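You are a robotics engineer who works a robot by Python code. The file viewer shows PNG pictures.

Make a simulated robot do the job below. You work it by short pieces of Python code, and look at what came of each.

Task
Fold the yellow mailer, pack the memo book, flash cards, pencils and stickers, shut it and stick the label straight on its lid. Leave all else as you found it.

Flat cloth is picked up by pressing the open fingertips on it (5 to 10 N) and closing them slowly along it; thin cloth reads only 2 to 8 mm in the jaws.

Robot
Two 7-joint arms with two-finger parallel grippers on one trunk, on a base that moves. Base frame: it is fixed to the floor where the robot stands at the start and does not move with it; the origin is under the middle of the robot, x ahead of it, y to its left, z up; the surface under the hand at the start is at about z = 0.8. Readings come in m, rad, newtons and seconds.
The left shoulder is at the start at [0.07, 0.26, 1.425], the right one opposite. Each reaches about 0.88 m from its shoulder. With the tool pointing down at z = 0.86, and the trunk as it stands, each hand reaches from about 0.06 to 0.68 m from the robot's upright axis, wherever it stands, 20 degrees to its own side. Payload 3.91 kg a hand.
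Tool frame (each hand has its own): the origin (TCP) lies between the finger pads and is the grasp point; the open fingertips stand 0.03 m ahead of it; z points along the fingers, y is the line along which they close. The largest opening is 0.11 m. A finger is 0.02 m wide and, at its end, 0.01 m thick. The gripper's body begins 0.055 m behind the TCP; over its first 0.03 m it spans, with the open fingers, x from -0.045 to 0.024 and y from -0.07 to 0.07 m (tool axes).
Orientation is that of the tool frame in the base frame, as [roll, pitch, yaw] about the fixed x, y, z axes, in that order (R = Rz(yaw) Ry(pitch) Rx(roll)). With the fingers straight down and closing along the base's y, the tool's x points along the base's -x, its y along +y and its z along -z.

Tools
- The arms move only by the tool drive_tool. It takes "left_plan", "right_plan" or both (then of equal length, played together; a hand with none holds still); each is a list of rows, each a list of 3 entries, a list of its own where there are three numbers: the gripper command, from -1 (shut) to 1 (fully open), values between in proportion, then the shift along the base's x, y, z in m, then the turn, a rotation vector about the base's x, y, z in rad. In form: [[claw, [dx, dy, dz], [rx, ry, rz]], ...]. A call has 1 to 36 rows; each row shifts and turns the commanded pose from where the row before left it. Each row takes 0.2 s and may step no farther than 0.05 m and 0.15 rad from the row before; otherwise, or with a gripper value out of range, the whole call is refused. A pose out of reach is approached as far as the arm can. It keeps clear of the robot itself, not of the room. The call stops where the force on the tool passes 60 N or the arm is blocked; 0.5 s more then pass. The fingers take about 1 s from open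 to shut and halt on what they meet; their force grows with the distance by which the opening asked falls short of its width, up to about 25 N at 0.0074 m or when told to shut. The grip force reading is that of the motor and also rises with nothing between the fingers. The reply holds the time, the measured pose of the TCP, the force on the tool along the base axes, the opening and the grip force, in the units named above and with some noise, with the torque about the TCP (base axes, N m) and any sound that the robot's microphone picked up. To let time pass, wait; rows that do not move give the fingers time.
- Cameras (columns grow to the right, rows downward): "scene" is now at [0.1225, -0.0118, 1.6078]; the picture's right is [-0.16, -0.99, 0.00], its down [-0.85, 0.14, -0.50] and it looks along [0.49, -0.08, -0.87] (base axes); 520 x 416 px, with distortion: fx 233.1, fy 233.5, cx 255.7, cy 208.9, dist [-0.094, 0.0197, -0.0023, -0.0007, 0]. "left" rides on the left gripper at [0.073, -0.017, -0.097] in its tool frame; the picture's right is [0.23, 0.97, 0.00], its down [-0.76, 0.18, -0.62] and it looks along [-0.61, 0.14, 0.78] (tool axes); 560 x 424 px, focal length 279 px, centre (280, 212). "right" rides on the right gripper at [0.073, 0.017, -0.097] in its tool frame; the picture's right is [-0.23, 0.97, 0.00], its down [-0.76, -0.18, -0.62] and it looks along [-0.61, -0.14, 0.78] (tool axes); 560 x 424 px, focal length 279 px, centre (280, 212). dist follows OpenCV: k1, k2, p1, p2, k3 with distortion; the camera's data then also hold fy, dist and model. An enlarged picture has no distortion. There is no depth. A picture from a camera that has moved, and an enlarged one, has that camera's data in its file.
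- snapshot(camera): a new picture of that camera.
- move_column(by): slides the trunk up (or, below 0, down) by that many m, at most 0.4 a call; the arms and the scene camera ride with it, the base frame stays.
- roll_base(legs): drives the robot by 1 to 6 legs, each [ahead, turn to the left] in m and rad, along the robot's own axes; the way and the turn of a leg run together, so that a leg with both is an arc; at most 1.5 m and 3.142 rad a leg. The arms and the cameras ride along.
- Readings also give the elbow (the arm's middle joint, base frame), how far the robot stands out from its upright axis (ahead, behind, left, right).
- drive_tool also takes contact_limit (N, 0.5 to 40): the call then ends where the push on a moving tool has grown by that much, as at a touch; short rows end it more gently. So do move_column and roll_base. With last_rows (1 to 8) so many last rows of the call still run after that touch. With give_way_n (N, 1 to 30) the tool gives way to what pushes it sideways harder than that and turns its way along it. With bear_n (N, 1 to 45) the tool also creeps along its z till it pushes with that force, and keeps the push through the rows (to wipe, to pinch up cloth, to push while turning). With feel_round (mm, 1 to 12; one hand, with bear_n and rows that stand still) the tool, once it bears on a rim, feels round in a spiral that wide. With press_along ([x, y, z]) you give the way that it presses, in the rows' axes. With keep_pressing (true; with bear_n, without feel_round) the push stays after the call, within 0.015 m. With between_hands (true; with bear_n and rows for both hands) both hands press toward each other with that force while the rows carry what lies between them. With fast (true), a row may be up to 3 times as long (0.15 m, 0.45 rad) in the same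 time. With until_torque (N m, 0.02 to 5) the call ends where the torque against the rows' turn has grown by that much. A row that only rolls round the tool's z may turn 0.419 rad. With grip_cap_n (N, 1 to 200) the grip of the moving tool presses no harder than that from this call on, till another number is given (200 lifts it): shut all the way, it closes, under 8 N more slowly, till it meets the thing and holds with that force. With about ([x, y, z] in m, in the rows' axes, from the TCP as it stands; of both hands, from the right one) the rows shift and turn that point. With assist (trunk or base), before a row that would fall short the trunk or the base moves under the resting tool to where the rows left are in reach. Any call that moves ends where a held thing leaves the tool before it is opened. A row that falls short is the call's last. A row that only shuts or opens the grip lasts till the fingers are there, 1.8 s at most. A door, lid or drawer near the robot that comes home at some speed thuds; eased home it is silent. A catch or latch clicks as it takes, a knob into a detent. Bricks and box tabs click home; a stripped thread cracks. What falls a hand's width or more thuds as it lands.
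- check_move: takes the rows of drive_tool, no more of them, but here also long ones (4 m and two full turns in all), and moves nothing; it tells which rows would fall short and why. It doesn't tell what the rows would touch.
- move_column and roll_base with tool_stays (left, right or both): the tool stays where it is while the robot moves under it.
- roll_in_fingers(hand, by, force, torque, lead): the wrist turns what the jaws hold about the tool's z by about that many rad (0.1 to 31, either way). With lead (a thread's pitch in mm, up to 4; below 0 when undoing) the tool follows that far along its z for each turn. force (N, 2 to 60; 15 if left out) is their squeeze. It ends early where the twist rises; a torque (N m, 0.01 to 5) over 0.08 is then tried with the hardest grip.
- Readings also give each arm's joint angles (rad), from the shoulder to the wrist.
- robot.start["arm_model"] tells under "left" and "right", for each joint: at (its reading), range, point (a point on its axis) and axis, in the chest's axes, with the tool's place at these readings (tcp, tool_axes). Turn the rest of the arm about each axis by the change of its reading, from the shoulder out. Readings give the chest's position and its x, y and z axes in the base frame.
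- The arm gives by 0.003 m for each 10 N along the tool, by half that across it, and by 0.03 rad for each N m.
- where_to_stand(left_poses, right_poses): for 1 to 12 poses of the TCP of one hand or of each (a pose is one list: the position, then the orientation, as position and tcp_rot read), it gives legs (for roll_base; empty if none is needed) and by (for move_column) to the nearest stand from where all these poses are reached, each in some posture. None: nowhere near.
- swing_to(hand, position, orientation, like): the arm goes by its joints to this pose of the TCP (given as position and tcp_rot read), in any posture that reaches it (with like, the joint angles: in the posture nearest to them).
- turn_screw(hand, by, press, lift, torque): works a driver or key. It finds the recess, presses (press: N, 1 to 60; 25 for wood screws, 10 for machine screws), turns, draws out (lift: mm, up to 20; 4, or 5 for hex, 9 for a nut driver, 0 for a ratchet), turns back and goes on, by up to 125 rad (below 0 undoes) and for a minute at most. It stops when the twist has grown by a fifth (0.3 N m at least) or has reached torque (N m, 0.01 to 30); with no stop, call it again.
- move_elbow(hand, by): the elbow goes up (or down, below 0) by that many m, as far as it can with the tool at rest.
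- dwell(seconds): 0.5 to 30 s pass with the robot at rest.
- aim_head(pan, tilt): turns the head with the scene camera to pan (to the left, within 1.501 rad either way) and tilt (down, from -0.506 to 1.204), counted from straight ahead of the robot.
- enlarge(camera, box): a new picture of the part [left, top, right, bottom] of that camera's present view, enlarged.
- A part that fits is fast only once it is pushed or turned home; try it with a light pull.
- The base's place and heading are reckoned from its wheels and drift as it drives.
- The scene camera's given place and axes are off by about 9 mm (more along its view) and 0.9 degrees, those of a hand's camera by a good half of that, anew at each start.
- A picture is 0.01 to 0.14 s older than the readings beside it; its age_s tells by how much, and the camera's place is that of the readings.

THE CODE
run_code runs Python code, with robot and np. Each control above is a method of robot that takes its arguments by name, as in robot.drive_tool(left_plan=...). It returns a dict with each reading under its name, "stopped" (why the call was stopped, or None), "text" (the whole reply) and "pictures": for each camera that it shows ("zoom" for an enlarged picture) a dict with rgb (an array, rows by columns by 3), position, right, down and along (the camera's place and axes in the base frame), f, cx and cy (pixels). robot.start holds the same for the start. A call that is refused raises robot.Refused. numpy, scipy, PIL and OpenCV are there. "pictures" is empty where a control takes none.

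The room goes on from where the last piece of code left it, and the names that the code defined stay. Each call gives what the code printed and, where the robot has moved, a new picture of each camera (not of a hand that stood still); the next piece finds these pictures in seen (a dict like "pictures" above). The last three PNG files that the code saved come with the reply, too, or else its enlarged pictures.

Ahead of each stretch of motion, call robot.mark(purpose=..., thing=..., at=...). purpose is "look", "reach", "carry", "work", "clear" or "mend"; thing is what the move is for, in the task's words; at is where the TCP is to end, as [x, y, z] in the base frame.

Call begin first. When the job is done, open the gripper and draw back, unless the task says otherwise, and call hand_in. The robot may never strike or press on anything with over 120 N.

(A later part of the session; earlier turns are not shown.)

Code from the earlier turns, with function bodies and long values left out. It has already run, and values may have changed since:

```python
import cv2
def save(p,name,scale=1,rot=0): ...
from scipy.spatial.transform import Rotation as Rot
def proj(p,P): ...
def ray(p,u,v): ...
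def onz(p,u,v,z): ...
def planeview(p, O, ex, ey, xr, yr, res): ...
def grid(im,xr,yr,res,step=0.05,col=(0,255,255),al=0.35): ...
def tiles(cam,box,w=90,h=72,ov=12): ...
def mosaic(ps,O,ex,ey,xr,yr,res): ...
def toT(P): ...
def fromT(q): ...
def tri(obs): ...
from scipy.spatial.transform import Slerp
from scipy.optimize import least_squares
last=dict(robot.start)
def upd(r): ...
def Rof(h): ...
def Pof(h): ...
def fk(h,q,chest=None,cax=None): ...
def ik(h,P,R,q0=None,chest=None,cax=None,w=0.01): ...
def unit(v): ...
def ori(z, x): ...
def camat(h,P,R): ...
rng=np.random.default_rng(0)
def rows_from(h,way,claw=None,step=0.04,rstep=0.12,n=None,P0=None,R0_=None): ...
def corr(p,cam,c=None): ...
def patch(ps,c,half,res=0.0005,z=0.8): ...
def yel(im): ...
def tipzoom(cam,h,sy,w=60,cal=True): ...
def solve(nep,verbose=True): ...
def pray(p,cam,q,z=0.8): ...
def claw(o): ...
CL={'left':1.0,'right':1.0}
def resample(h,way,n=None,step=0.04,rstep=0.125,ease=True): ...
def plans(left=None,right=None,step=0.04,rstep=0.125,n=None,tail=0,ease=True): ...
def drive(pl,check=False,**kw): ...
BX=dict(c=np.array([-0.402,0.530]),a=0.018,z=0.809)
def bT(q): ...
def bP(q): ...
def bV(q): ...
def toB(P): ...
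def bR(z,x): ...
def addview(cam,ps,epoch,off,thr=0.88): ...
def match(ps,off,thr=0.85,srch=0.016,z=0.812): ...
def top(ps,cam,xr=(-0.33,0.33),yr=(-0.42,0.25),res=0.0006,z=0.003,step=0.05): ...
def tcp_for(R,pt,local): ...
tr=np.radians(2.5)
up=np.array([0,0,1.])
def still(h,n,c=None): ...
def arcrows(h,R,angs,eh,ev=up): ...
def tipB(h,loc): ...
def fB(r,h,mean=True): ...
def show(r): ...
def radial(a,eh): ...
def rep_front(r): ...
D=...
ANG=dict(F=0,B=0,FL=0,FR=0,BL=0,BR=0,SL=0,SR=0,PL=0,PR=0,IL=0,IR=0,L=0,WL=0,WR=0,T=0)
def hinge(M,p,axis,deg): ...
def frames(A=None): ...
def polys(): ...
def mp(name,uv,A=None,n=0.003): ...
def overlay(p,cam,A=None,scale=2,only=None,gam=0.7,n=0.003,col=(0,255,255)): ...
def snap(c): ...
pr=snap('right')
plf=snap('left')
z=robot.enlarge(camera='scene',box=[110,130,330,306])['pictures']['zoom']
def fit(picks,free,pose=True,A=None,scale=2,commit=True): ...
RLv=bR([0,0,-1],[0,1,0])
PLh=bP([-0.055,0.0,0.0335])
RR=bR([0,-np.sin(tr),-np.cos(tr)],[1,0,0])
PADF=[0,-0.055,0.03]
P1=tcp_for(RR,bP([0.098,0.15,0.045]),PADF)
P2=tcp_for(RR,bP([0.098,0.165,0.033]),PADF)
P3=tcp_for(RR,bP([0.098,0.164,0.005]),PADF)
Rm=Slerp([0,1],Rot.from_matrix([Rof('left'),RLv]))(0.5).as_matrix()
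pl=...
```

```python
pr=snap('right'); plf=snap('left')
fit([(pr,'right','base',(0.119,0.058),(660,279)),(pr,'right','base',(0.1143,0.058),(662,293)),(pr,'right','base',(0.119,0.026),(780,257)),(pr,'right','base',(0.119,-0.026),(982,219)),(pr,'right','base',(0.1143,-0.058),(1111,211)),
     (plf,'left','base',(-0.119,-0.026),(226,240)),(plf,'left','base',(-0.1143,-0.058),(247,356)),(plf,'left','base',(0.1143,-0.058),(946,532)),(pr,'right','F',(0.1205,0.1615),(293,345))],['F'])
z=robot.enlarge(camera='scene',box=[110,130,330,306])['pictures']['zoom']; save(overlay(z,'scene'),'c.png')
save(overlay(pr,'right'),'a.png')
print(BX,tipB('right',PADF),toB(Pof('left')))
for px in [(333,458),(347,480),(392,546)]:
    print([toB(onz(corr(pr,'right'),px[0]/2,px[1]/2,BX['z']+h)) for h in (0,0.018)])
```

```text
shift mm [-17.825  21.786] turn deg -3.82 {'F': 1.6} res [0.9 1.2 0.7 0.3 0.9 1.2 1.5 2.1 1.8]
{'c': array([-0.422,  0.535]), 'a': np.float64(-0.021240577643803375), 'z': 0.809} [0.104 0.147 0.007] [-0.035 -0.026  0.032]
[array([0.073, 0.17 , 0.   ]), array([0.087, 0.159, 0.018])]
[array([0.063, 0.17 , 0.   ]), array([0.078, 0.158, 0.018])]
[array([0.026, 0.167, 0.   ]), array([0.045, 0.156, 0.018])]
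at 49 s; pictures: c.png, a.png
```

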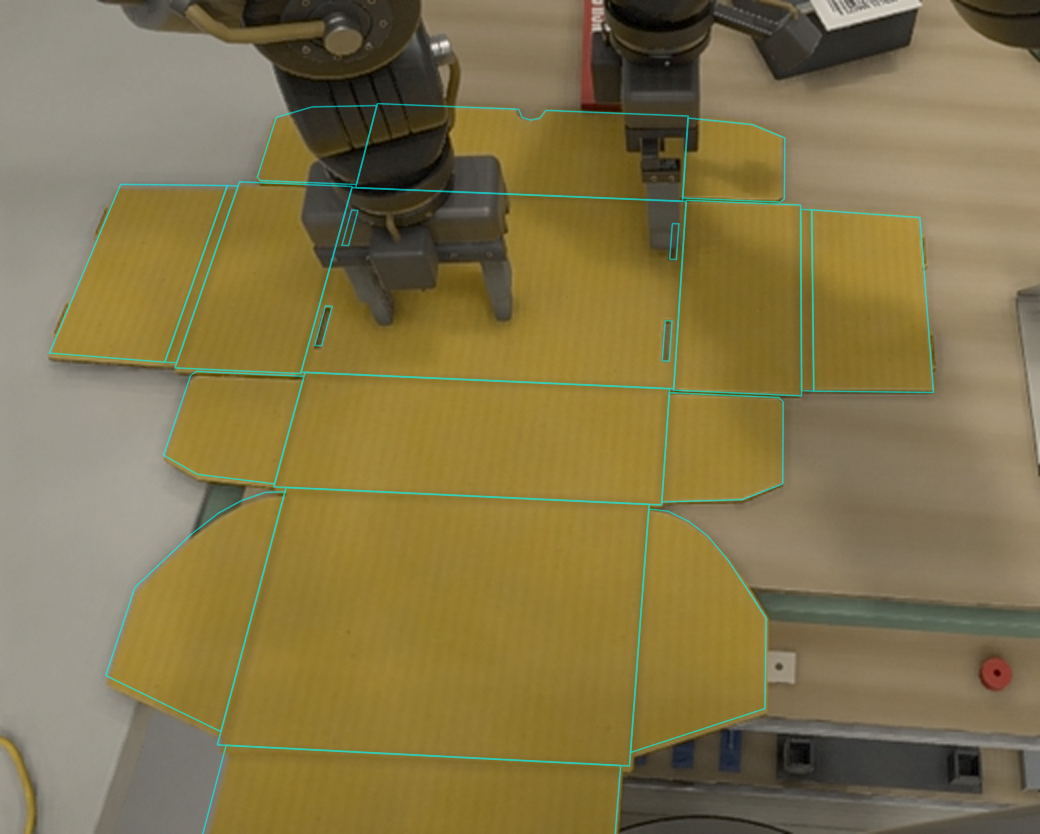

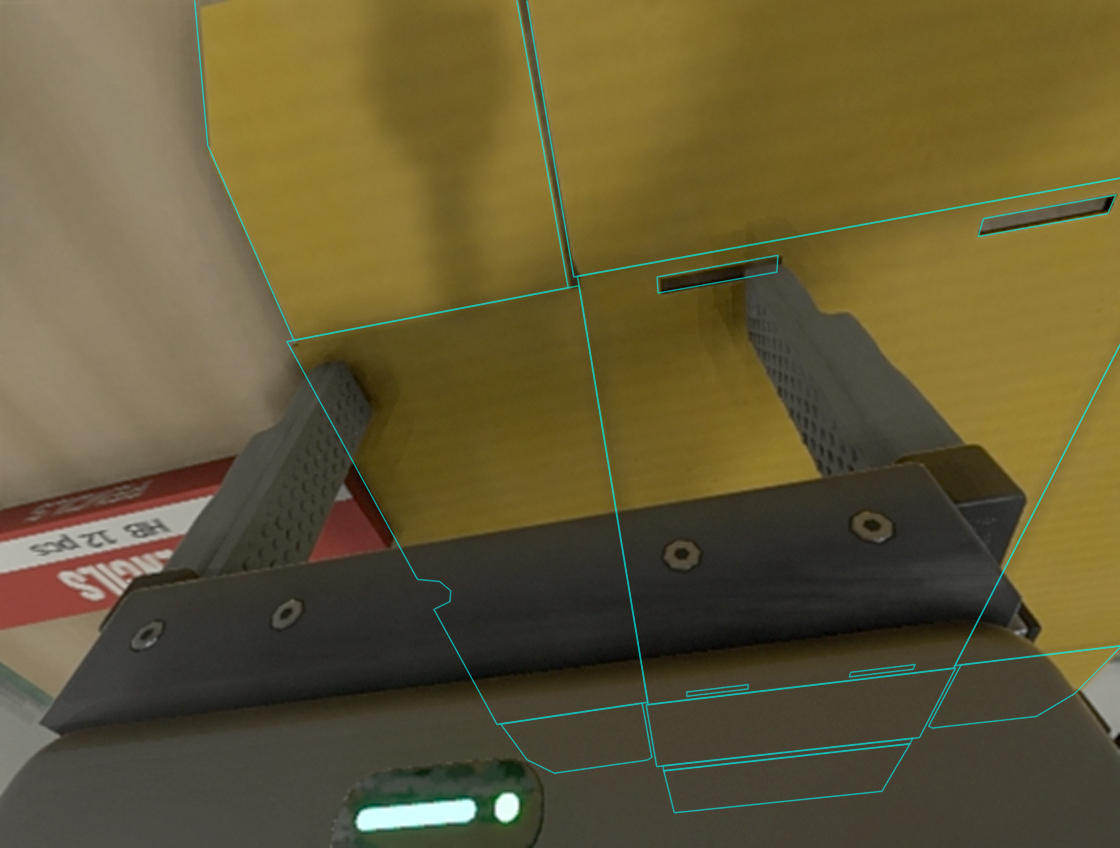

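```python
def cmdP(h):
    # where the arm is aiming: it gives by 0.3 mm/N along the tool and half that across
    f=np.array(last.get(h+'_ft_force')); z=Rof(h)[:,2]
    if np.linalg.norm(f)<2.5: return Pof(h)
    fz=(f@z)*z
    return Pof(h)-0.0003*fz-0.00015*(f-fz)
def resample(h,way,n=None,step=0.04,rstep=0.125,ease=True):
    Ps=[cmdP(h)]+[np.asarray(w[0],float) for w in way]; Rs=[Rof(h)]+[w[1] for w in way]
    cs=[CL[h]]
    for w in way: cs.append(w[2] if len(w)>2 and w[2] is not None else cs[-1])
    L=[0]
    for i in range(len(way)):
        L.append(L[-1]+max(np.linalg.norm(Ps[i+1]-Ps[i])/step,Rot.from_matrix(Rs[i+1]@Rs[i].T).magnitude()/rstep,way[i][3] if len(way[i])>3 else 1e-3))
    L=np.array(L)
    need=int(np.ceil(L[-1]+(1 if ease and L[-1]>2 else 0)))
    if n is None: return need
    w=np.ones(n)
    if ease and n>3: w[0]=w[-1]=0.55
    s=np.r_[0,np.cumsum(w)]/w.sum()*L[-1]; s[-1]=L[-1]
    sl=Slerp(L,Rot.from_matrix(np.array(Rs))); Rr=sl(np.clip(s,0,L[-1]))
    Pp=np.stack([np.interp(s,L,np.array(Ps)[:,k]) for k in range(3)],1); cc=np.interp(s,L,cs)
    return [[float(cc[i+1]),(Pp[i+1]-Pp[i]).tolist(),(Rr[i+1]*Rr[i].inv()).as_rotvec().tolist()] for i in range(n)]
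RR=bR([0,0,-1],[1,0,0])
w=[(tcp_for(RR,bP([0.108,0.148,0.028]),PADF),RR,1,1.5),(tcp_for(RR,bP([0.111,0.164,0.028]),PADF),RR,1,1.5)]
w2=[(tcp_for(RR,bP([0.111,0.164,0.006]),PADF),RR,1,2)]
print(robot.check_move(**plans(right=w+w2))['text'])
robot.mark(purpose='mend',thing='front wall of the yellow mailer',at=w2[0][0].tolist())
r=drive(plans(right=w),check=True)
print(tipB('right',PADF))
pr=snap('right'); save(overlay(pr,'right',{'F':13}),'a.png')
```

```text
every row is in reach
t=51.4
  left B[-0.0354, -0.026, 0.0325] F[0.1, -7.0, 30.9] o=0.0692 gf=0.0
  right B[0.1122, 0.1118, 0.0559] F[-0.2, 0.6, -0.7] o=0.1100 gf=0.1
  > left_still pressing with: 32
[0.112 0.167 0.026]
at 51 s; pictures: scene, right, a.png
```

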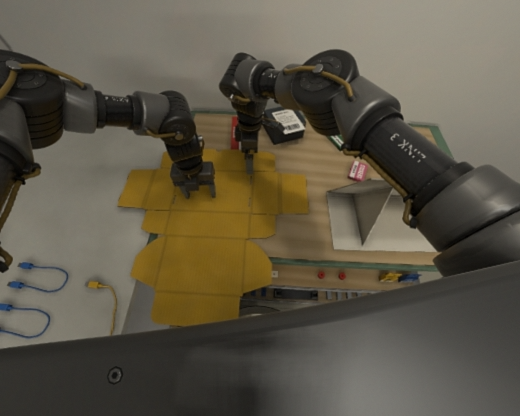

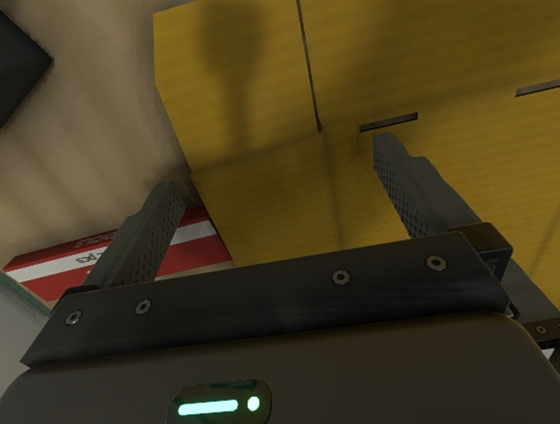

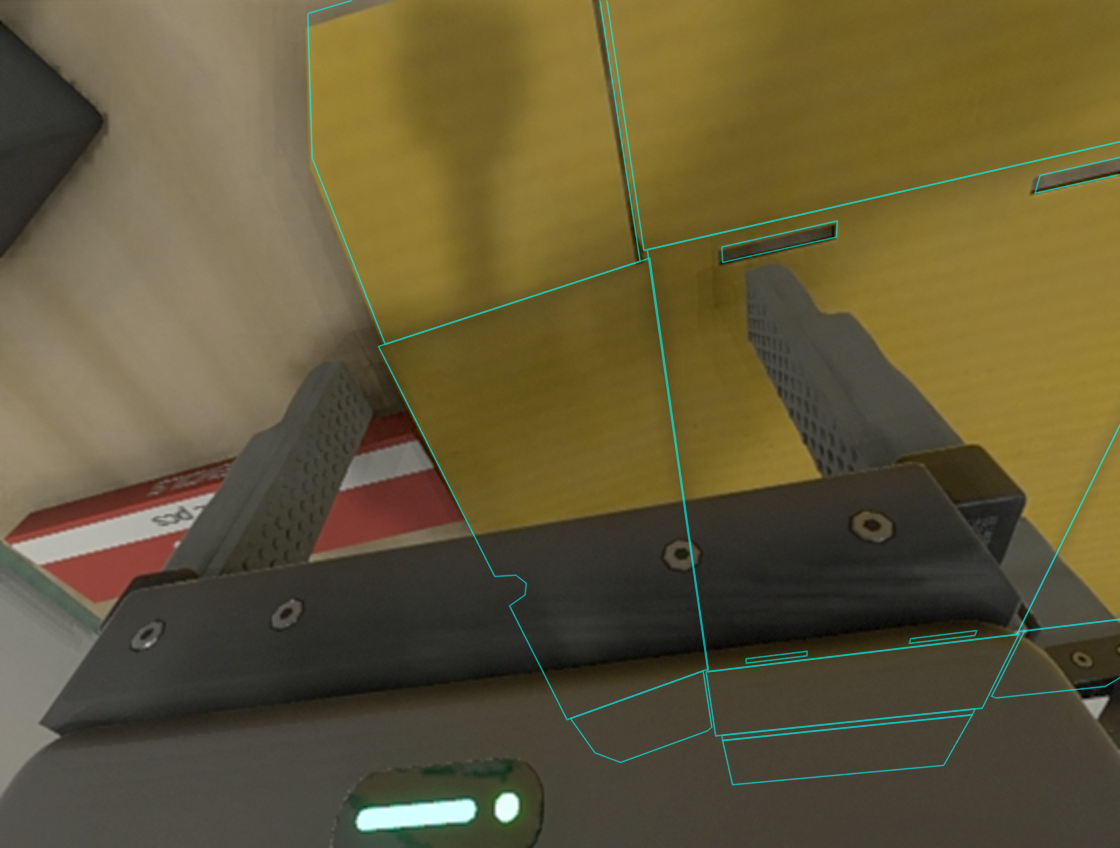

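```python
ANG['F']=13
def front_tip(th,u):
    t=np.radians(th); Rw=D['H']
    if th<=90:
        m=np.interp(th,[13,35,50,90],[0.0135,0.011,0.014,0.019])
        return [u,0.079+Rw*np.cos(t)+0.0015*np.sin(t),0.0015+Rw*np.sin(t)-0.0015*np.cos(t)-m]
    s=Rw-0.019
    return [u,0.079+s*np.cos(t)+0.0015*np.sin(t),0.0015+s*np.sin(t)-0.0015*np.cos(t)]
way=[(tcp_for(RR,bP([0.111,0.163,0.006]),PADF),RR,1,2.5),(tcp_for(RR,bP([0.111,0.1605,0.006]),PADF),RR,1,1)]
for th in [17,22,28,35,43,52,61,70,80,90,99,107,114,119,122]:
    way.append((tcp_for(RR,bP(front_tip(th,np.interp(th,[25,70],[0.111,0.106]))),PADF),RR,1,1))
robot.mark(purpose='work',thing='front wall of the yellow mailer',at=way[-1][0].tolist())
r=drive(plans(right=way,tail=3,ease=False),check=True)
print(tipB('right',PADF))
pr=snap('right'); save(overlay(pr,'right',{'F':122}),'a.png')
z=robot.enlarge(camera='scene',box=[130,130,310,274])['pictures']['zoom']; save(overlay(z,'scene',{'F':122}),'c.png')
```

```text
t=55.9
  left B[-0.0355, -0.0259, 0.0325] F[-0.5, -7.1, 31.2] o=0.0692 gf=0.0
  right B[0.1042, -0.0081, 0.0885] F[1.4, 2.5, 2.0] o=0.1100 gf=0.0
  > left_still pressing with: 32
[0.105 0.047 0.059]
at 56 s; pictures: scene, right, a.png, c.png
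```

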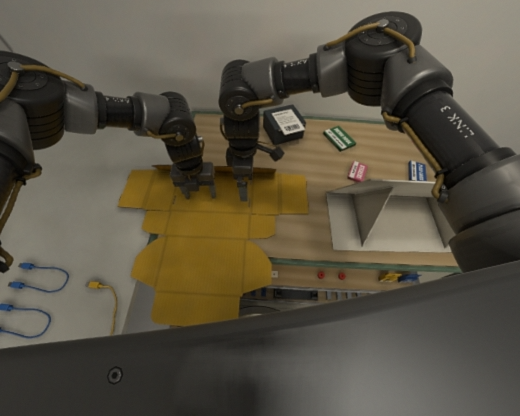

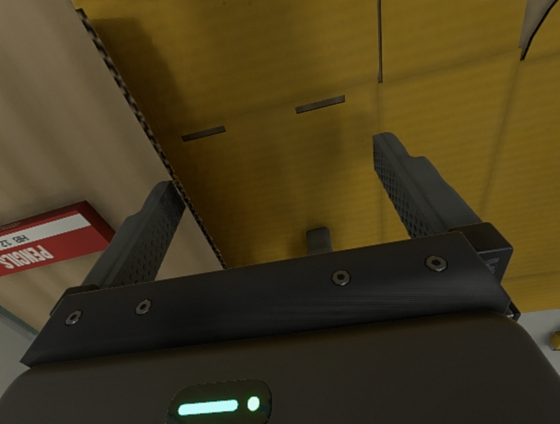

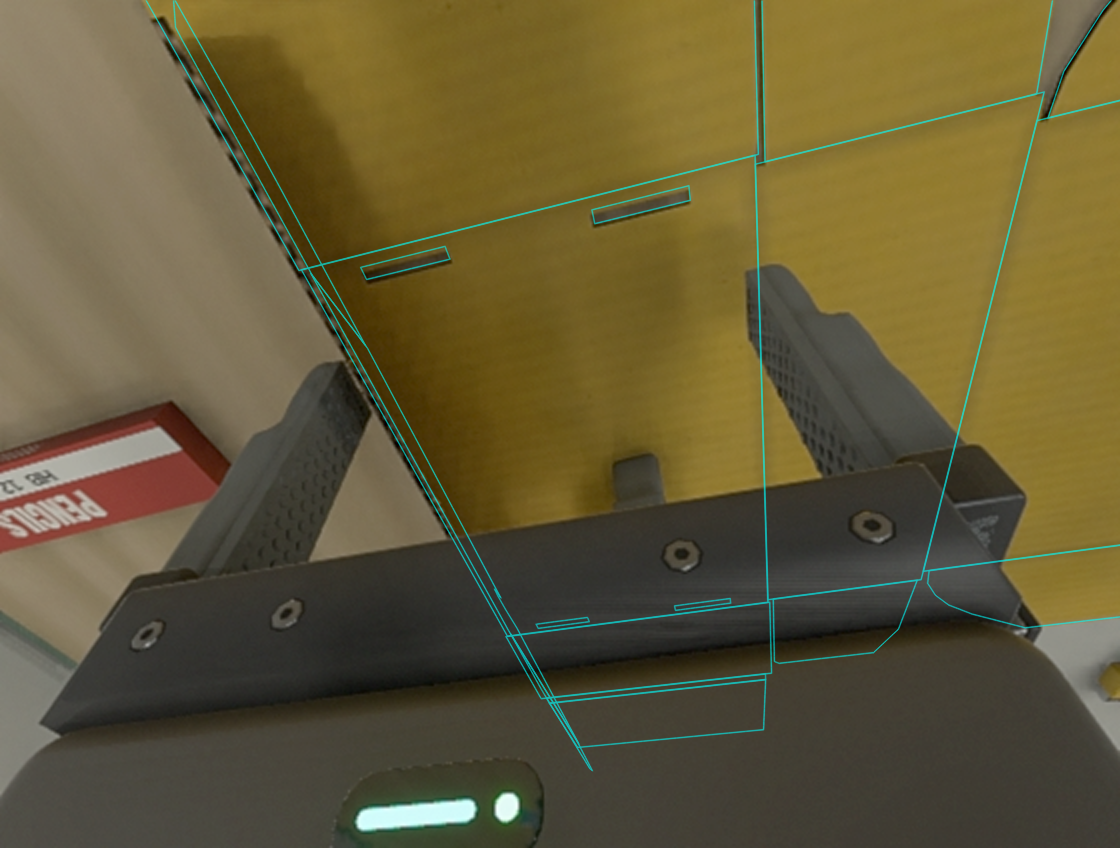

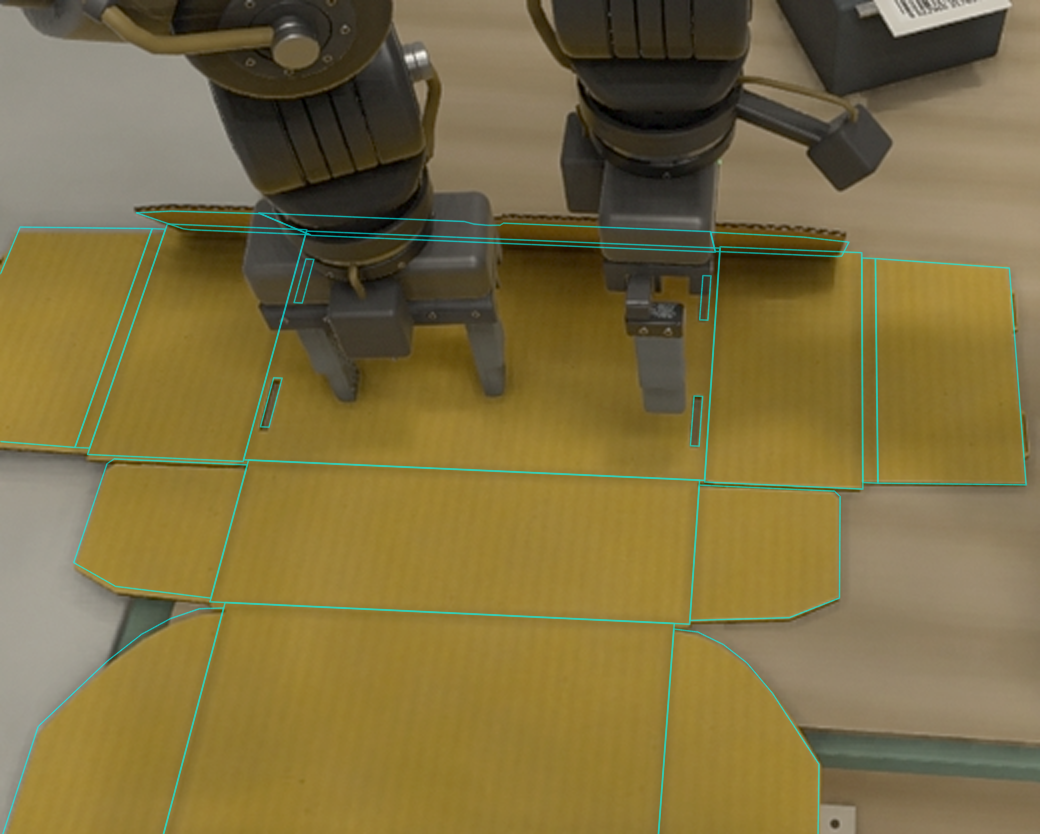

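```python
way=[(tcp_for(RR,bP(front_tip(100,0.106)),PADF),RR,1,2),(tcp_for(RR,bP([0.106,0.108,0.066]),PADF),RR,1,2)]
r=drive(plans(right=way,tail=2,ease=False))
print(tipB('right',PADF))
pr=snap('right'); save(overlay(pr,'right',{'F':88}),'a.png')
```

```text
t=57.2
  left B[-0.0354, -0.0259, 0.0325] F[-0.8, -7.2, 31.1] o=0.0692 gf=0.1
  right B[0.108, 0.0522, 0.0928] F[0.2, 0.8, -0.3] o=0.1100 gf=0.1
  > left_still pressing with: 32
[0.108 0.107 0.062]
at 57 s; pictures: scene, right, a.png
```

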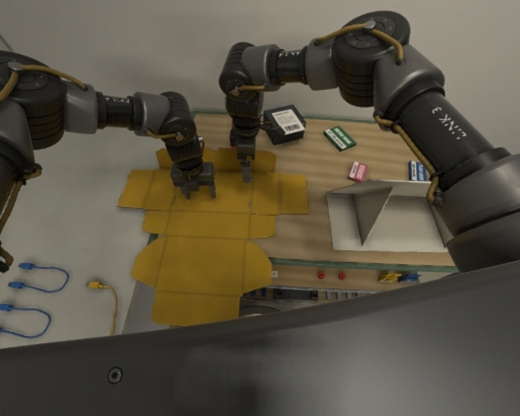

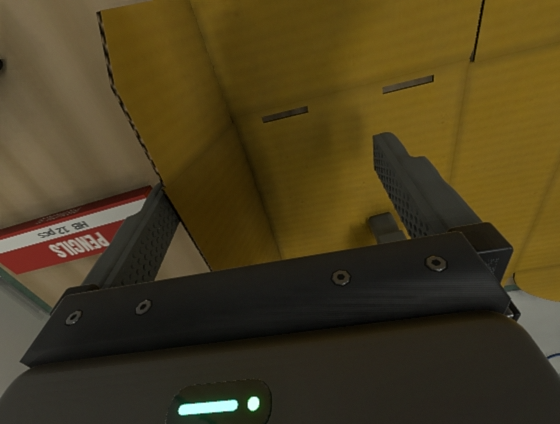

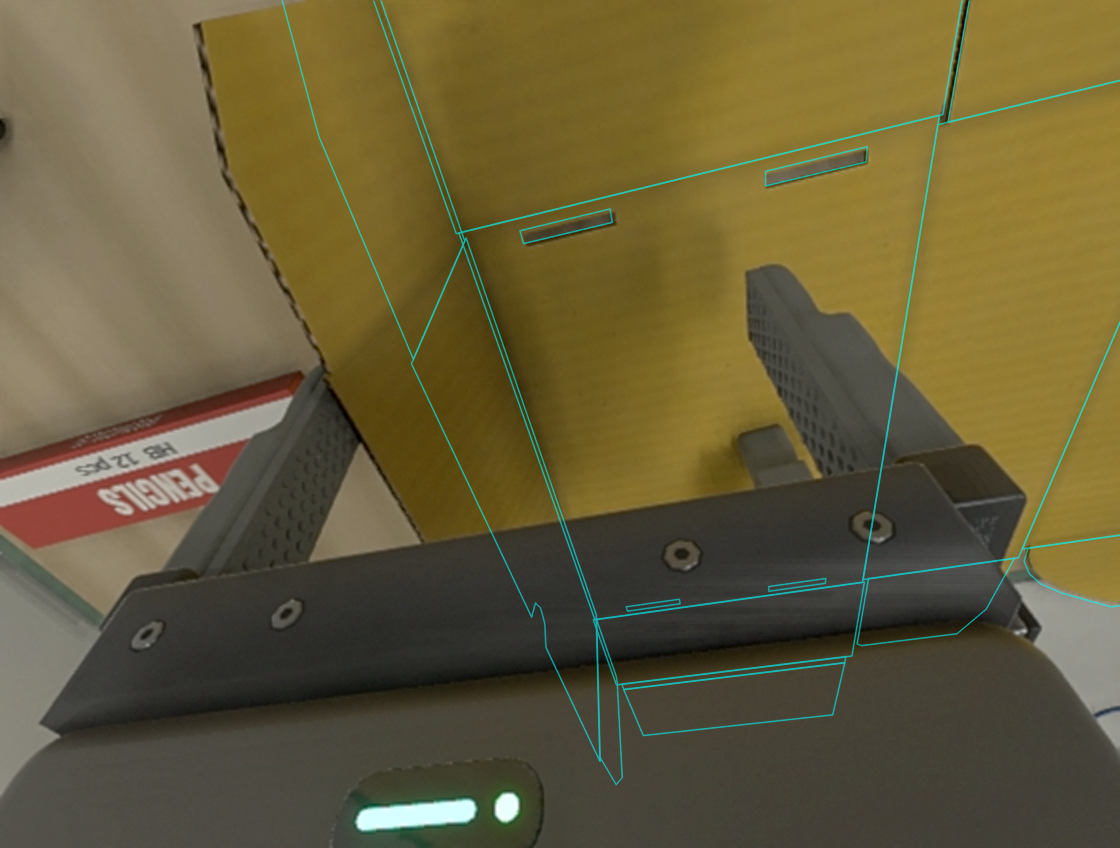

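```python
way=[(tcp_for(RR,bP([0.106,0.135,0.052]),PADF),RR,1,2)]
r=drive(plans(right=way,tail=3,ease=False))
print(tipB('right',PADF))
pr=snap('right'); save(overlay(pr,'right',{'F':65}),'a.png')
```

```text
t=58.3
  left B[-0.0355, -0.0258, 0.0325] F[0.4, -7.1, 31.4] o=0.0692 gf=0.2
  right B[0.1042, 0.0806, 0.0833] F[0.1, -0.2, -0.4] o=0.1100 gf=0.1
  > left_still pressing with: 32
[0.104 0.135 0.053]
at 58 s; pictures: scene, right, a.png
```

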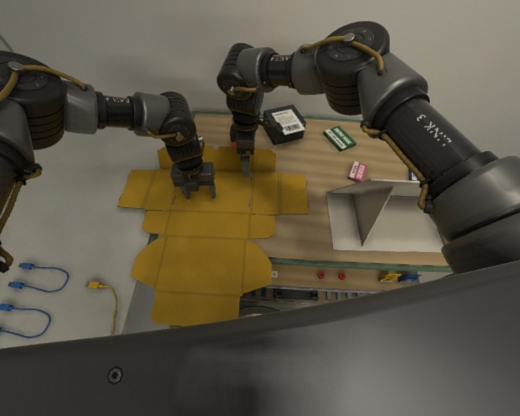

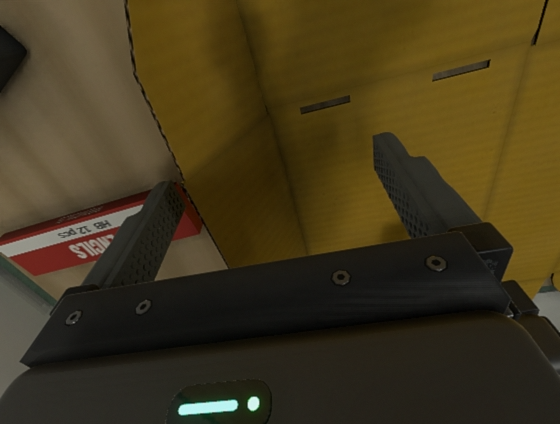

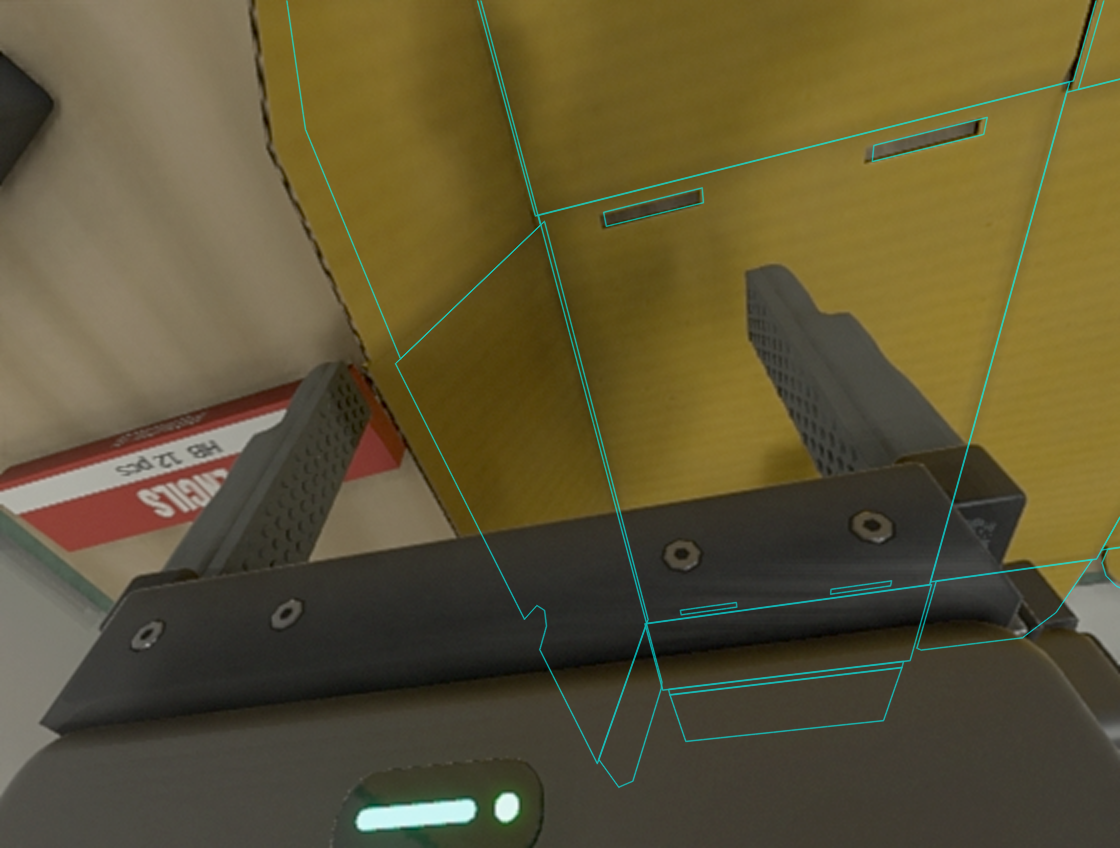

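```python
D['hz']=0.003
def front_tip(th,u,s=0.0635):
    t=np.radians(th)
    return [u,0.079+s*np.cos(t)+0.003*np.sin(t),0.003+s*np.sin(t)-0.003*np.cos(t)]
way=[(tcp_for(RR,bP([0.104,0.112,0.06]),PADF),RR,1,1.5)]
for th in [90,103,116,128,138]:
    way.append((tcp_for(RR,bP(front_tip(th,0.102)),PADF),RR,1,1))
r=drive(plans(right=way,tail=2,ease=False),check=True)
way=[(tcp_for(RR,bP(front_tip(th,0.102)),PADF),RR,1,1) for th in [143,148,153,158,163,167,171,174]]
r=drive(plans(right=way,tail=3,ease=False),contact_limit=10)
print(tipB('right',PADF))
pr=snap('right'); save(overlay(pr,'right',{'F':172}),'a.png')
```

```text
t=60.2
  left B[-0.0355, -0.0258, 0.0325] F[0.1, -5.2, 30.6] o=0.0692 gf=0.0
  right B[0.1034, -0.022, 0.0779] F[-0.8, 3.2, 2.7] o=0.1100 gf=0.2
  > left_still pressing with: 32
t=61.5 STOP: stopped in row 4 (right hand): the force on the tool changed by as much as was asked; the commanded pose now lies on the row's line, as far along as t
  left B[-0.0355, -0.0258, 0.0325] F[-1.4, -6.1, 31.7] o=0.0692 gf=0.1
  right B[0.1009, -0.0256, 0.074] F[0.5, 4.6, 3.6] o=0.1100 gf=0.1
  > left_still pressing with: 32
[0.101 0.03  0.045]
at 62 s; pictures: scene, right, a.png
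```

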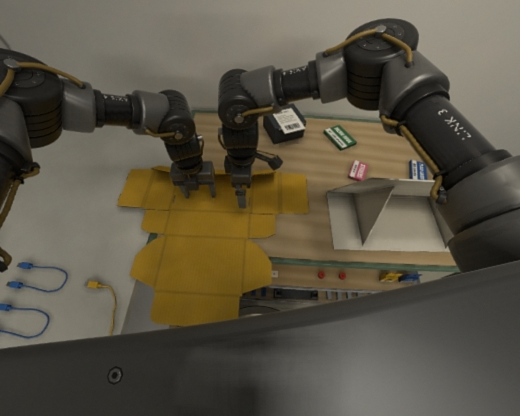

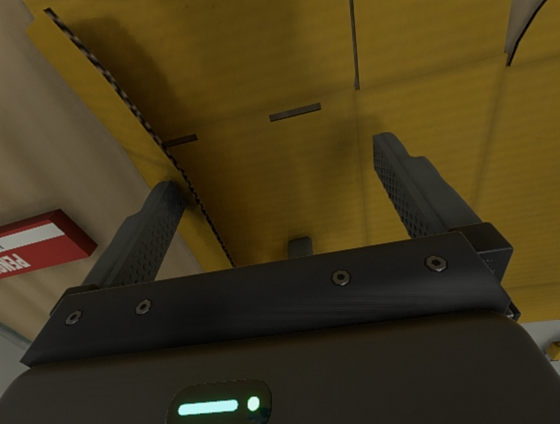

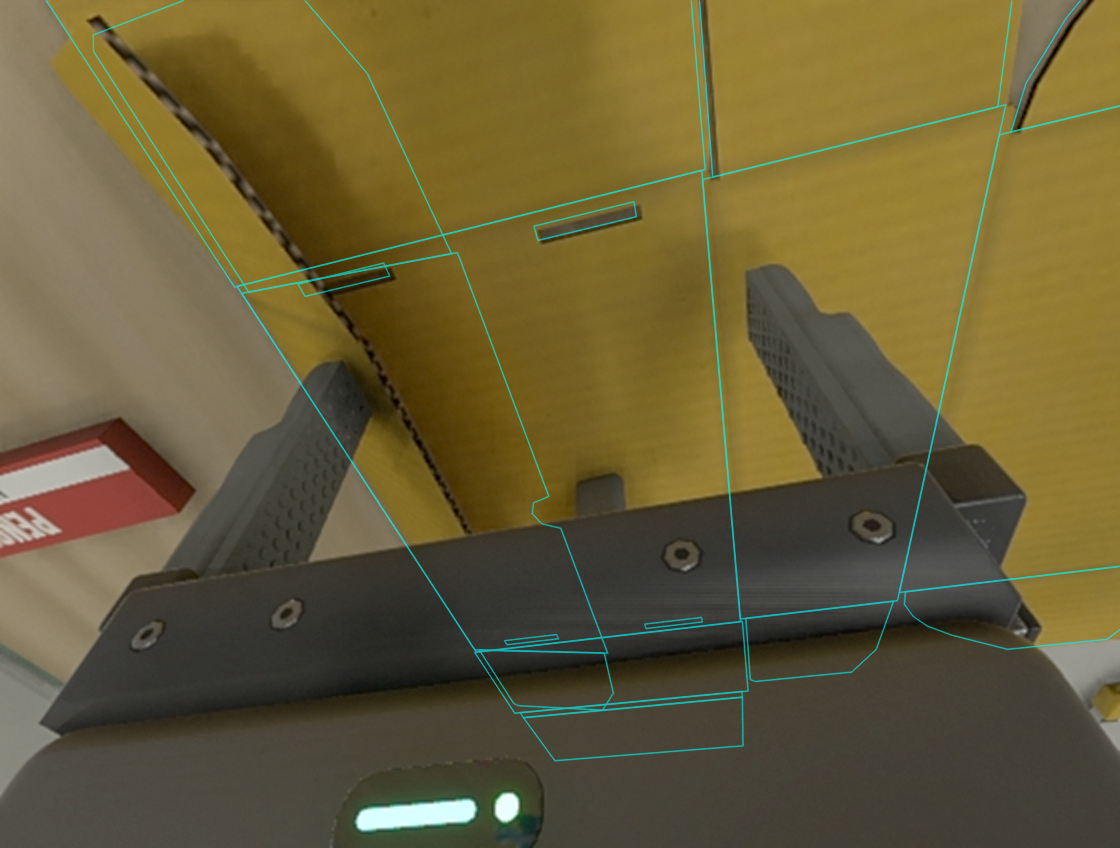

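```python
r=show(robot.dwell(seconds=2)); print(fB(r,'right'))
r=show(robot.dwell(seconds=4)); print(fB(r,'right'))
way=[(tcp_for(RR,bP(front_tip(th,0.102,0.065)),PADF),RR,1,1) for th in [130,115,100,85]]+[(tcp_for(RR,bP([0.104,0.124,0.06]),PADF),RR,1,2)]
r=drive(plans(right=way,tail=3,ease=False))
print(tipB('right',PADF))
pr=snap('right'); save(overlay(pr,'right',{'F':70}),'a.png')
```

```text
t=63.5
  left B[-0.0355, -0.0258, 0.0325] F[0.2, -4.6, 31.3] o=0.0692 gf=0.1
  right B[0.101, -0.0255, 0.0743] F[0.9, 3.0, 5.8] o=0.1100 gf=0.0
  > left_still pressing with: 32
[0.922 2.956 5.75 ]
t=67.5
  left B[-0.0355, -0.0257, 0.0325] F[-0.2, -4.6, 31.2] o=0.0692 gf=0.0
  right B[0.1009, -0.0256, 0.0743] F[1.1, 2.8, 5.8] o=0.1100 gf=0.0
  > left_still pressing with: 32
[1.082 2.838 5.76 ]
t=69.4
  left B[-0.0355, -0.0257, 0.0325] F[0.1, -5.1, 31.4] o=0.0692 gf=0.1
  right B[0.1062, 0.0709, 0.0921] F[0.1, 0.7, -0.1] o=0.1100 gf=0.2
  > left_still pressing with: 32
[0.106 0.125 0.061]
at 69 s; pictures: scene, right, a.png
```

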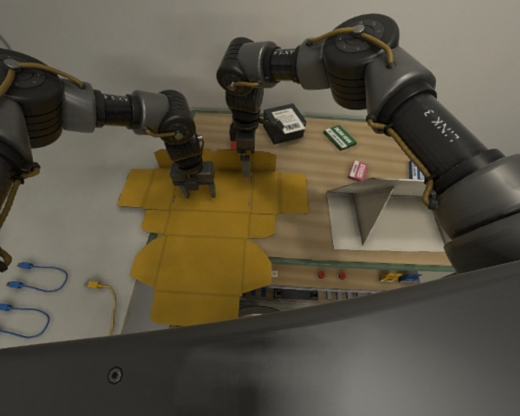

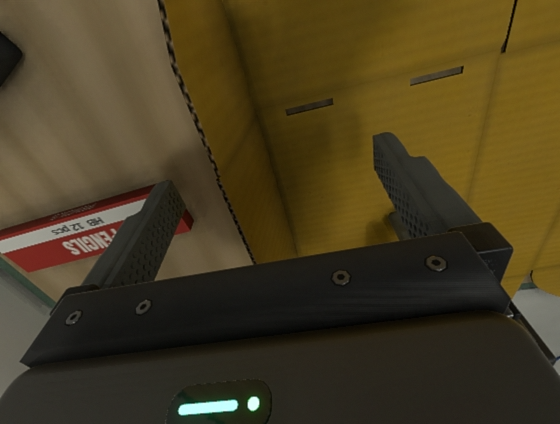

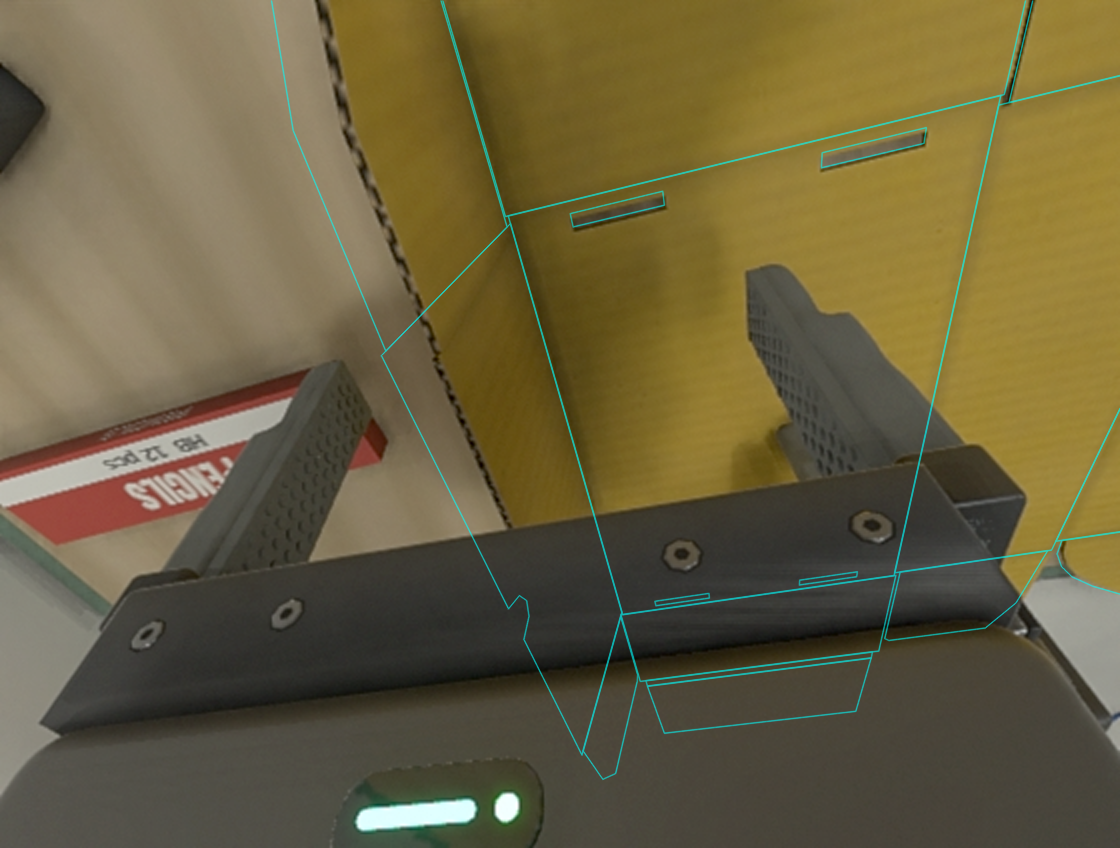

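```python
fit([(pr,'right','F',(0.1205,0.1615),(441,357)),(pr,'right','base',(0.119,0.058),(570,213)),(pr,'right','base',(0.1143,0.026),(665,205)),(pr,'right','base',(0.119,-0.026),(821,153)),(pr,'right','base',(0.1143,-0.058),(927,144))],['F'],A={'F':80})
# ---- rough solid model of hand and arm, for clearance checks
def boxpts(lo,hi,st=0.008):
    g=[np.linspace(a,b,max(2,int(np.ceil((b-a)/st))+1)) for a,b in zip(lo,hi)]
    X=np.stack(np.meshgrid(*g,indexing='ij'),-1).reshape(-1,3)
    return X[(np.isclose(X,lo)|np.isclose(X,hi)).any(1)]
def cylpts(a,b,r,st=0.012):
    a=np.array(a,float); b=np.array(b,float); d=unit(b-a); e=unit(np.cross(d,[0.3,0.5,0.81])); f=np.cross(d,e)
    t=np.linspace(0,1,max(2,int(np.linalg.norm(b-a)/st))); an=np.linspace(0,2*np.pi,max(8,int(6.28*r/st)),endpoint=False)
    return (a+t[:,None,None]*(b-a)+r*(np.cos(an)[:,None]*e+np.sin(an)[:,None]*f)[None]).reshape(-1,3)
def sph(c,r,n=120):
    i=np.arange(n)+0.5; ph=np.arccos(1-2*i/n); th=np.pi*(1+5**0.5)*i
    return np.array(c)+r*np.stack([np.cos(th)*np.sin(ph),np.sin(th)*np.sin(ph),np.cos(ph)],1)
def handparts(h,o):
    s=1 if h=='right' else -1; g=o/2; d={}
    for nm,t in (('f+',1),('f-',-1)):
        ys=lambda a,b: sorted([t*(g+a),t*(g+b)])
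        y=ys(0,0.01); y2=ys(0,0.016); y3=ys(-0.003,0.02)
        d[nm]=np.vstack([boxpts([-0.01,y[0],0],[0.01,y[1],0.03],0.004),boxpts([-0.01,y2[0],-0.043],[0.01,y2[1],0],0.005),boxpts([-0.012,y3[0],-0.056],[0.012,y3[1],-0.043],0.006)])
    d['body']=np.vstack([boxpts([-0.024,-0.066,-0.1],[0.024,0.066,-0.055]),boxpts([-0.045,-0.022,-0.115],[-0.02,0.022,-0.06])])
    d['cam']=np.vstack([sph([0.081,s*0.019,-0.108],0.024),cylpts([0.035,s*0.008,-0.125],[0.08,s*0.019,-0.112],0.009)])
    d['wrist']=np.vstack([cylpts([0,0,-0.1],[0,0,-0.14],0.042),sph([0,0,-0.19],0.058,250),cylpts([0,0,-0.14],[0,0,-0.19],0.05)])
    return d
def handworld(h,P,R,o): return {k:v@R.T+P for k,v in handparts(h,o).items()}
def armworld(h,q):
    pts,_=fk(h,q)
    return {'j5':sph(pts[4],0.058,200),'fore':cylpts(pts[3],pts[4],0.048,0.02),'elbow':sph(pts[3],0.075,200),'upper':cylpts(pts[1],pts[3],0.06,0.025)}
def d_poly(X,poly,th=0.003):
    # distance of local points to a slab 0..th with a polygon outline
    poly=np.array(poly,float); a=poly; b=np.roll(poly,-1,0); p=X[:,None,:2]; ab=b-a
    t=np.clip(((p-a)*ab).sum(-1)/(ab*ab).sum(-1),0,1); de=np.linalg.norm(p-a-t[...,None]*ab,axis=-1).min(1)
    ins=(((a[:,1]>p[...,1])!=(b[:,1]>p[...,1]))&(p[...,0]<a[:,0]+(p[...,1]-a[:,1])*ab[:,0]/np.where(ab[:,1]==0,1e-9,ab[:,1]))).sum(1)%2==1
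    dz=np.maximum(np.abs(X[:,2]-th/2)-th/2,0)
    return np.hypot(np.where(ins,0,de),dz)
def d_box(X,lo,hi): return np.linalg.norm(np.maximum(np.maximum(np.array(lo)-X,X-np.array(hi)),0),axis=1)
def d_room(X):
    t=toT(X); d={}
    e=unit([0,-0.15,0.259]); n=np.array([0,e[2],-e[1]]); L=t-[-0.067,0.536,0.814]; L[:,1]+=0.025*np.clip(L[:,0],0,0.43)
    d['board']=min(d_box(np.stack([L[:,0],L@e,L@n],1),[0,0,-0.006],[0.43,0.3,0]).min(),d_box(t,[0.01,0.34,0.8],[0.29,0.45,0.98]).min())
    d['cart']=d_box(t,[-0.585,0.30,0],[0.46,0.92,0.809]).min(); d['side']=d_box(t,[-1.3,-1,0],[-0.595,0.95,0.806]).min()
    d['disp']=d_box(t,[-0.27,0.735,0.8],[-0.12,0.9,0.91]).min()
    return d
def clear(h,P,R,o,A=None,q=None,skip=(),other=None,lim=0.02):
    W=handworld(h,P,R,o)
    if q is not None: W.update(armworld(h,q))
    out=[]; M=frames(A); Q=polys()
    for k,X in W.items():
        for n,v in d_room(X).items():
            if v<lim and not (k[0]=='f' and k!='fore' and n=='cart' and v>0): out.append((round(v*1000),k,n))
        if A is not None:
            Xb=toB(X)
            for n in Q:
                if (k[0]=='f' and k!='fore' and n in skip): continue
                v=d_poly((Xb-M[n][:3,3])@M[n][:3,:3],Q[n]).min()
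                if v<lim*0.6: out.append((round(v*1000),k,n))
        if other is not None:
            v=other.query(X)[0].min()
            if v<lim: out.append((round(v*1000),k,'other'))
    return sorted(out)
from scipy.spatial import cKDTree
def tree(h,P=None,R=None,o=None,q=None):
    W=handworld(h,Pof(h) if P is None else P,Rof(h) if R is None else R,last[h+'_opening'] if o is None else o)
    if P is None: q=last[h+'_joint angles']
    if q is not None: W.update(armworld(h,q))
    return cKDTree(np.vstack(list(W.values())))
def onpanel(name,uv,zdir,xdir,A,n=0.0015):
    M=frames(A)[name]; return bP(mp(name,uv,A,n)[0]),bR(M[:3,:3]@np.array(zdir,float),M[:3,:3]@np.array(xdir,float))
def trace(h,way,As=None,skip=(),other=None,q=None,every=1):
    q=np.array(last[h+'_joint angles']) if q is None else q
    for i,w in enumerate(way):
        q,e=ik(h,w[0],w[1],q); o=(w[2]+1)*0.055 if len(w)>2 and w[2] is not None else last[h+'_opening']
        if i%every==0 or i==len(way)-1: print(i,np.round(q,2),'err %.3f'%e,'elb',np.round(toT(fk(h,q)[0][3]),2),clear(h,w[0],w[1],o,None if As is None else As[i],q,skip,other)[:5])
    return q
for side in (1,-1):
  for ga in (35,50):
    g=np.radians(ga); zd=[-np.cos(g),np.sin(g),0]; xd=side*np.array([-np.sin(g),-np.cos(g),0])
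    As=[{'B':t} for t in (0,25,50,75,100,120,140)]
    way=[(*onpanel('L',(0.107,-0.307),zd,xd,A),claw(0.003)) for A in As]
    print('side',side,'ga',ga); 
    q0=np.array([0.3,0.8,-1.0,1.8,-0.5,0,0.])
    best=min((ik('right',way[0][0],way[0][1],np.array(last['right_joint angles'])+rng.normal(0,0.5,7)) for _ in range(1)),key=lambda t:t[1])
    trace('right',way[::-1],As[::-1],skip=('L','T','WR'))
```

```text
shift mm [-0.388 -0.956] turn deg 0.32 {'F': 81.1} res [0.8 0.7 0.4 0.5 0.8]
side 1 ga 35
0 [ 1.45  0.3  -2.18  0.87  0.32  1.19 -0.74] err 0.000 elb [0.   0.48 1.16] []
1 [ 1.79  0.43 -2.39  1.51  0.24  0.66 -1.05] err 0.000 elb [0.05 0.47 1.28] []
2 [ 1.99  0.47 -2.46  1.98  0.17  0.15 -1.34] err 0.000 elb [0.07 0.45 1.34] []
3 [ 1.94  0.43 -2.42  2.43  0.16 -0.59 -1.77] err 0.000 elb [0.06 0.46 1.33] []
4 [ 0.59  0.51 -1.29  2.48 -0.23 -1.1  -2.97] err 0.125 elb [0.1  0.33 0.94] [(0, 'elbow', 'board'), (0, 'fore', 'board'), (0, 'upper', 'board')]
5 [ 0.85  0.12 -1.86  2.48 -1.44 -1.98 -1.67] err 0.103 elb [-0.05  0.38  0.97] [(0, 'elbow', 'board'), (0, 'upper', 'board'), (7, 'fore', 'board')]
6 [ 1.13 -0.35 -2.54  2.01 -0.96 -1.98 -1.58] err 0.378 elb [-0.22  0.38  1.05] []
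side 1 ga 50
0 [ 1.45  0.14 -2.26  0.58  0.27  1.5  -0.73] err 0.001 elb [-0.06  0.48  1.16] []
1 [ 1.89  0.27 -2.52  1.41  0.2   0.83 -0.98] err 0.000 elb [-0.    0.47  1.32] []
2 [ 2.13  0.3  -2.54  1.93  0.06  0.26 -1.19] err 0.000 elb [0.01 0.44 1.4 ] []
3 [ 2.22  0.15 -2.49  2.42 -0.03 -0.57 -1.29] err 0.000 elb [-0.04  0.42  1.43] []
4 [ 0.97  0.29 -1.75  2.48  0.09 -1.62 -2.85] err 0.139 elb [0.   0.42 1.01] [(0, 'elbow', 'board'), (0, 'fore', 'board'), (0, 'upper', 'board')]
5 [ 0.49  0.18 -1.44  2.48 -1.44 -1.98 -2.11] err 0.115 elb [-0.02  0.29  0.89] [(0, 'elbow', 'board'), (4, 'upper', 'board'), (11, 'elbow', 'cart')]
6 [ 1.07 -0.33 -2.54  1.88 -0.7  -1.98 -1.75] err 0.397 elb [-0.21  0.37  1.03] []
side -1 ga 35
0 [ 1.4   0.21 -1.72  0.64 -0.92  1.21  1.4 ] err 0.000 elb [-0.04  0.48  1.16] []
1 [ 1.39  0.55 -1.49  1.46 -0.75  0.58  1.57] err 0.000 elb [0.09 0.47 1.17] []
2 [ 1.41  0.67 -1.45  1.96 -0.69  0.11  1.57] err 0.000 elb [0.13 0.45 1.18] []
3 [ 1.36  0.63 -1.48  2.43 -0.72 -0.57  1.5 ] err 0.000 elb [0.12 0.45 1.16] []
4 [ 0.56  0.51 -1.35  2.48 -0.02 -1.09 -0.03] err 0.123 elb [0.1  0.32 0.94] [(0, 'elbow', 'board'), (0, 'fore', 'board'), (0, 'upper', 'board')]
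5 [-0.25  0.4  -1.18  2.41  0.49 -0.55 -1.47] err 0.001 elb [0.11 0.05 0.87] []
6 [-0.26  0.43 -1.25  1.95  0.52  0.15 -1.61] err 0.000 elb [0.12 0.05 0.88] []
side -1 ga 50
0 [ 1.48  0.05 -2.2   0.46 -0.55  1.57  1.7 ] err 0.001 elb [-0.1   0.47  1.17] [(7, 'body', 'T')]
1 [ 1.72  0.4  -2.02  1.39 -0.49  0.8   1.76] err 0.000 elb [0.03 0.48 1.27] [(7, 'body', 'T')]
2 [ 1.86  0.51 -2.    1.92 -0.5   0.24  1.79] err 0.000 elb [0.08 0.46 1.31] [(7, 'body', 'T')]
3 [ 1.93  0.37 -2.02  2.43 -0.6  -0.55  1.93] err 0.000 elb [0.03 0.46 1.34] [(7, 'body', 'T')]
4 [ 0.91  0.3  -1.69  2.48  0.06 -1.62  0.25] err 0.139 elb [0.01 0.41 1.  ] [(0, 'elbow', 'board'), (0, 'fore', 'board'), (0, 'upper', 'board'), (7, 'body', 'T')]
5 [ 0.49  0.18 -1.44  2.48 -1.44 -1.98  1.03] err 0.115 elb [-0.02  0.29  0.89] [(0, 'elbow', 'board'), (4, 'upper', 'board'), (7, 'body', 'T'), (11, 'elbow', 'cart')]
6 [ 1.07 -0.33 -2.54  1.88 -0.7  -1.98  1.39] err 0.397 elb [-0.21  0.37  1.03] [(7, 'body', 'T')]
at 69 s; pictures: none, as the robot has not moved
```

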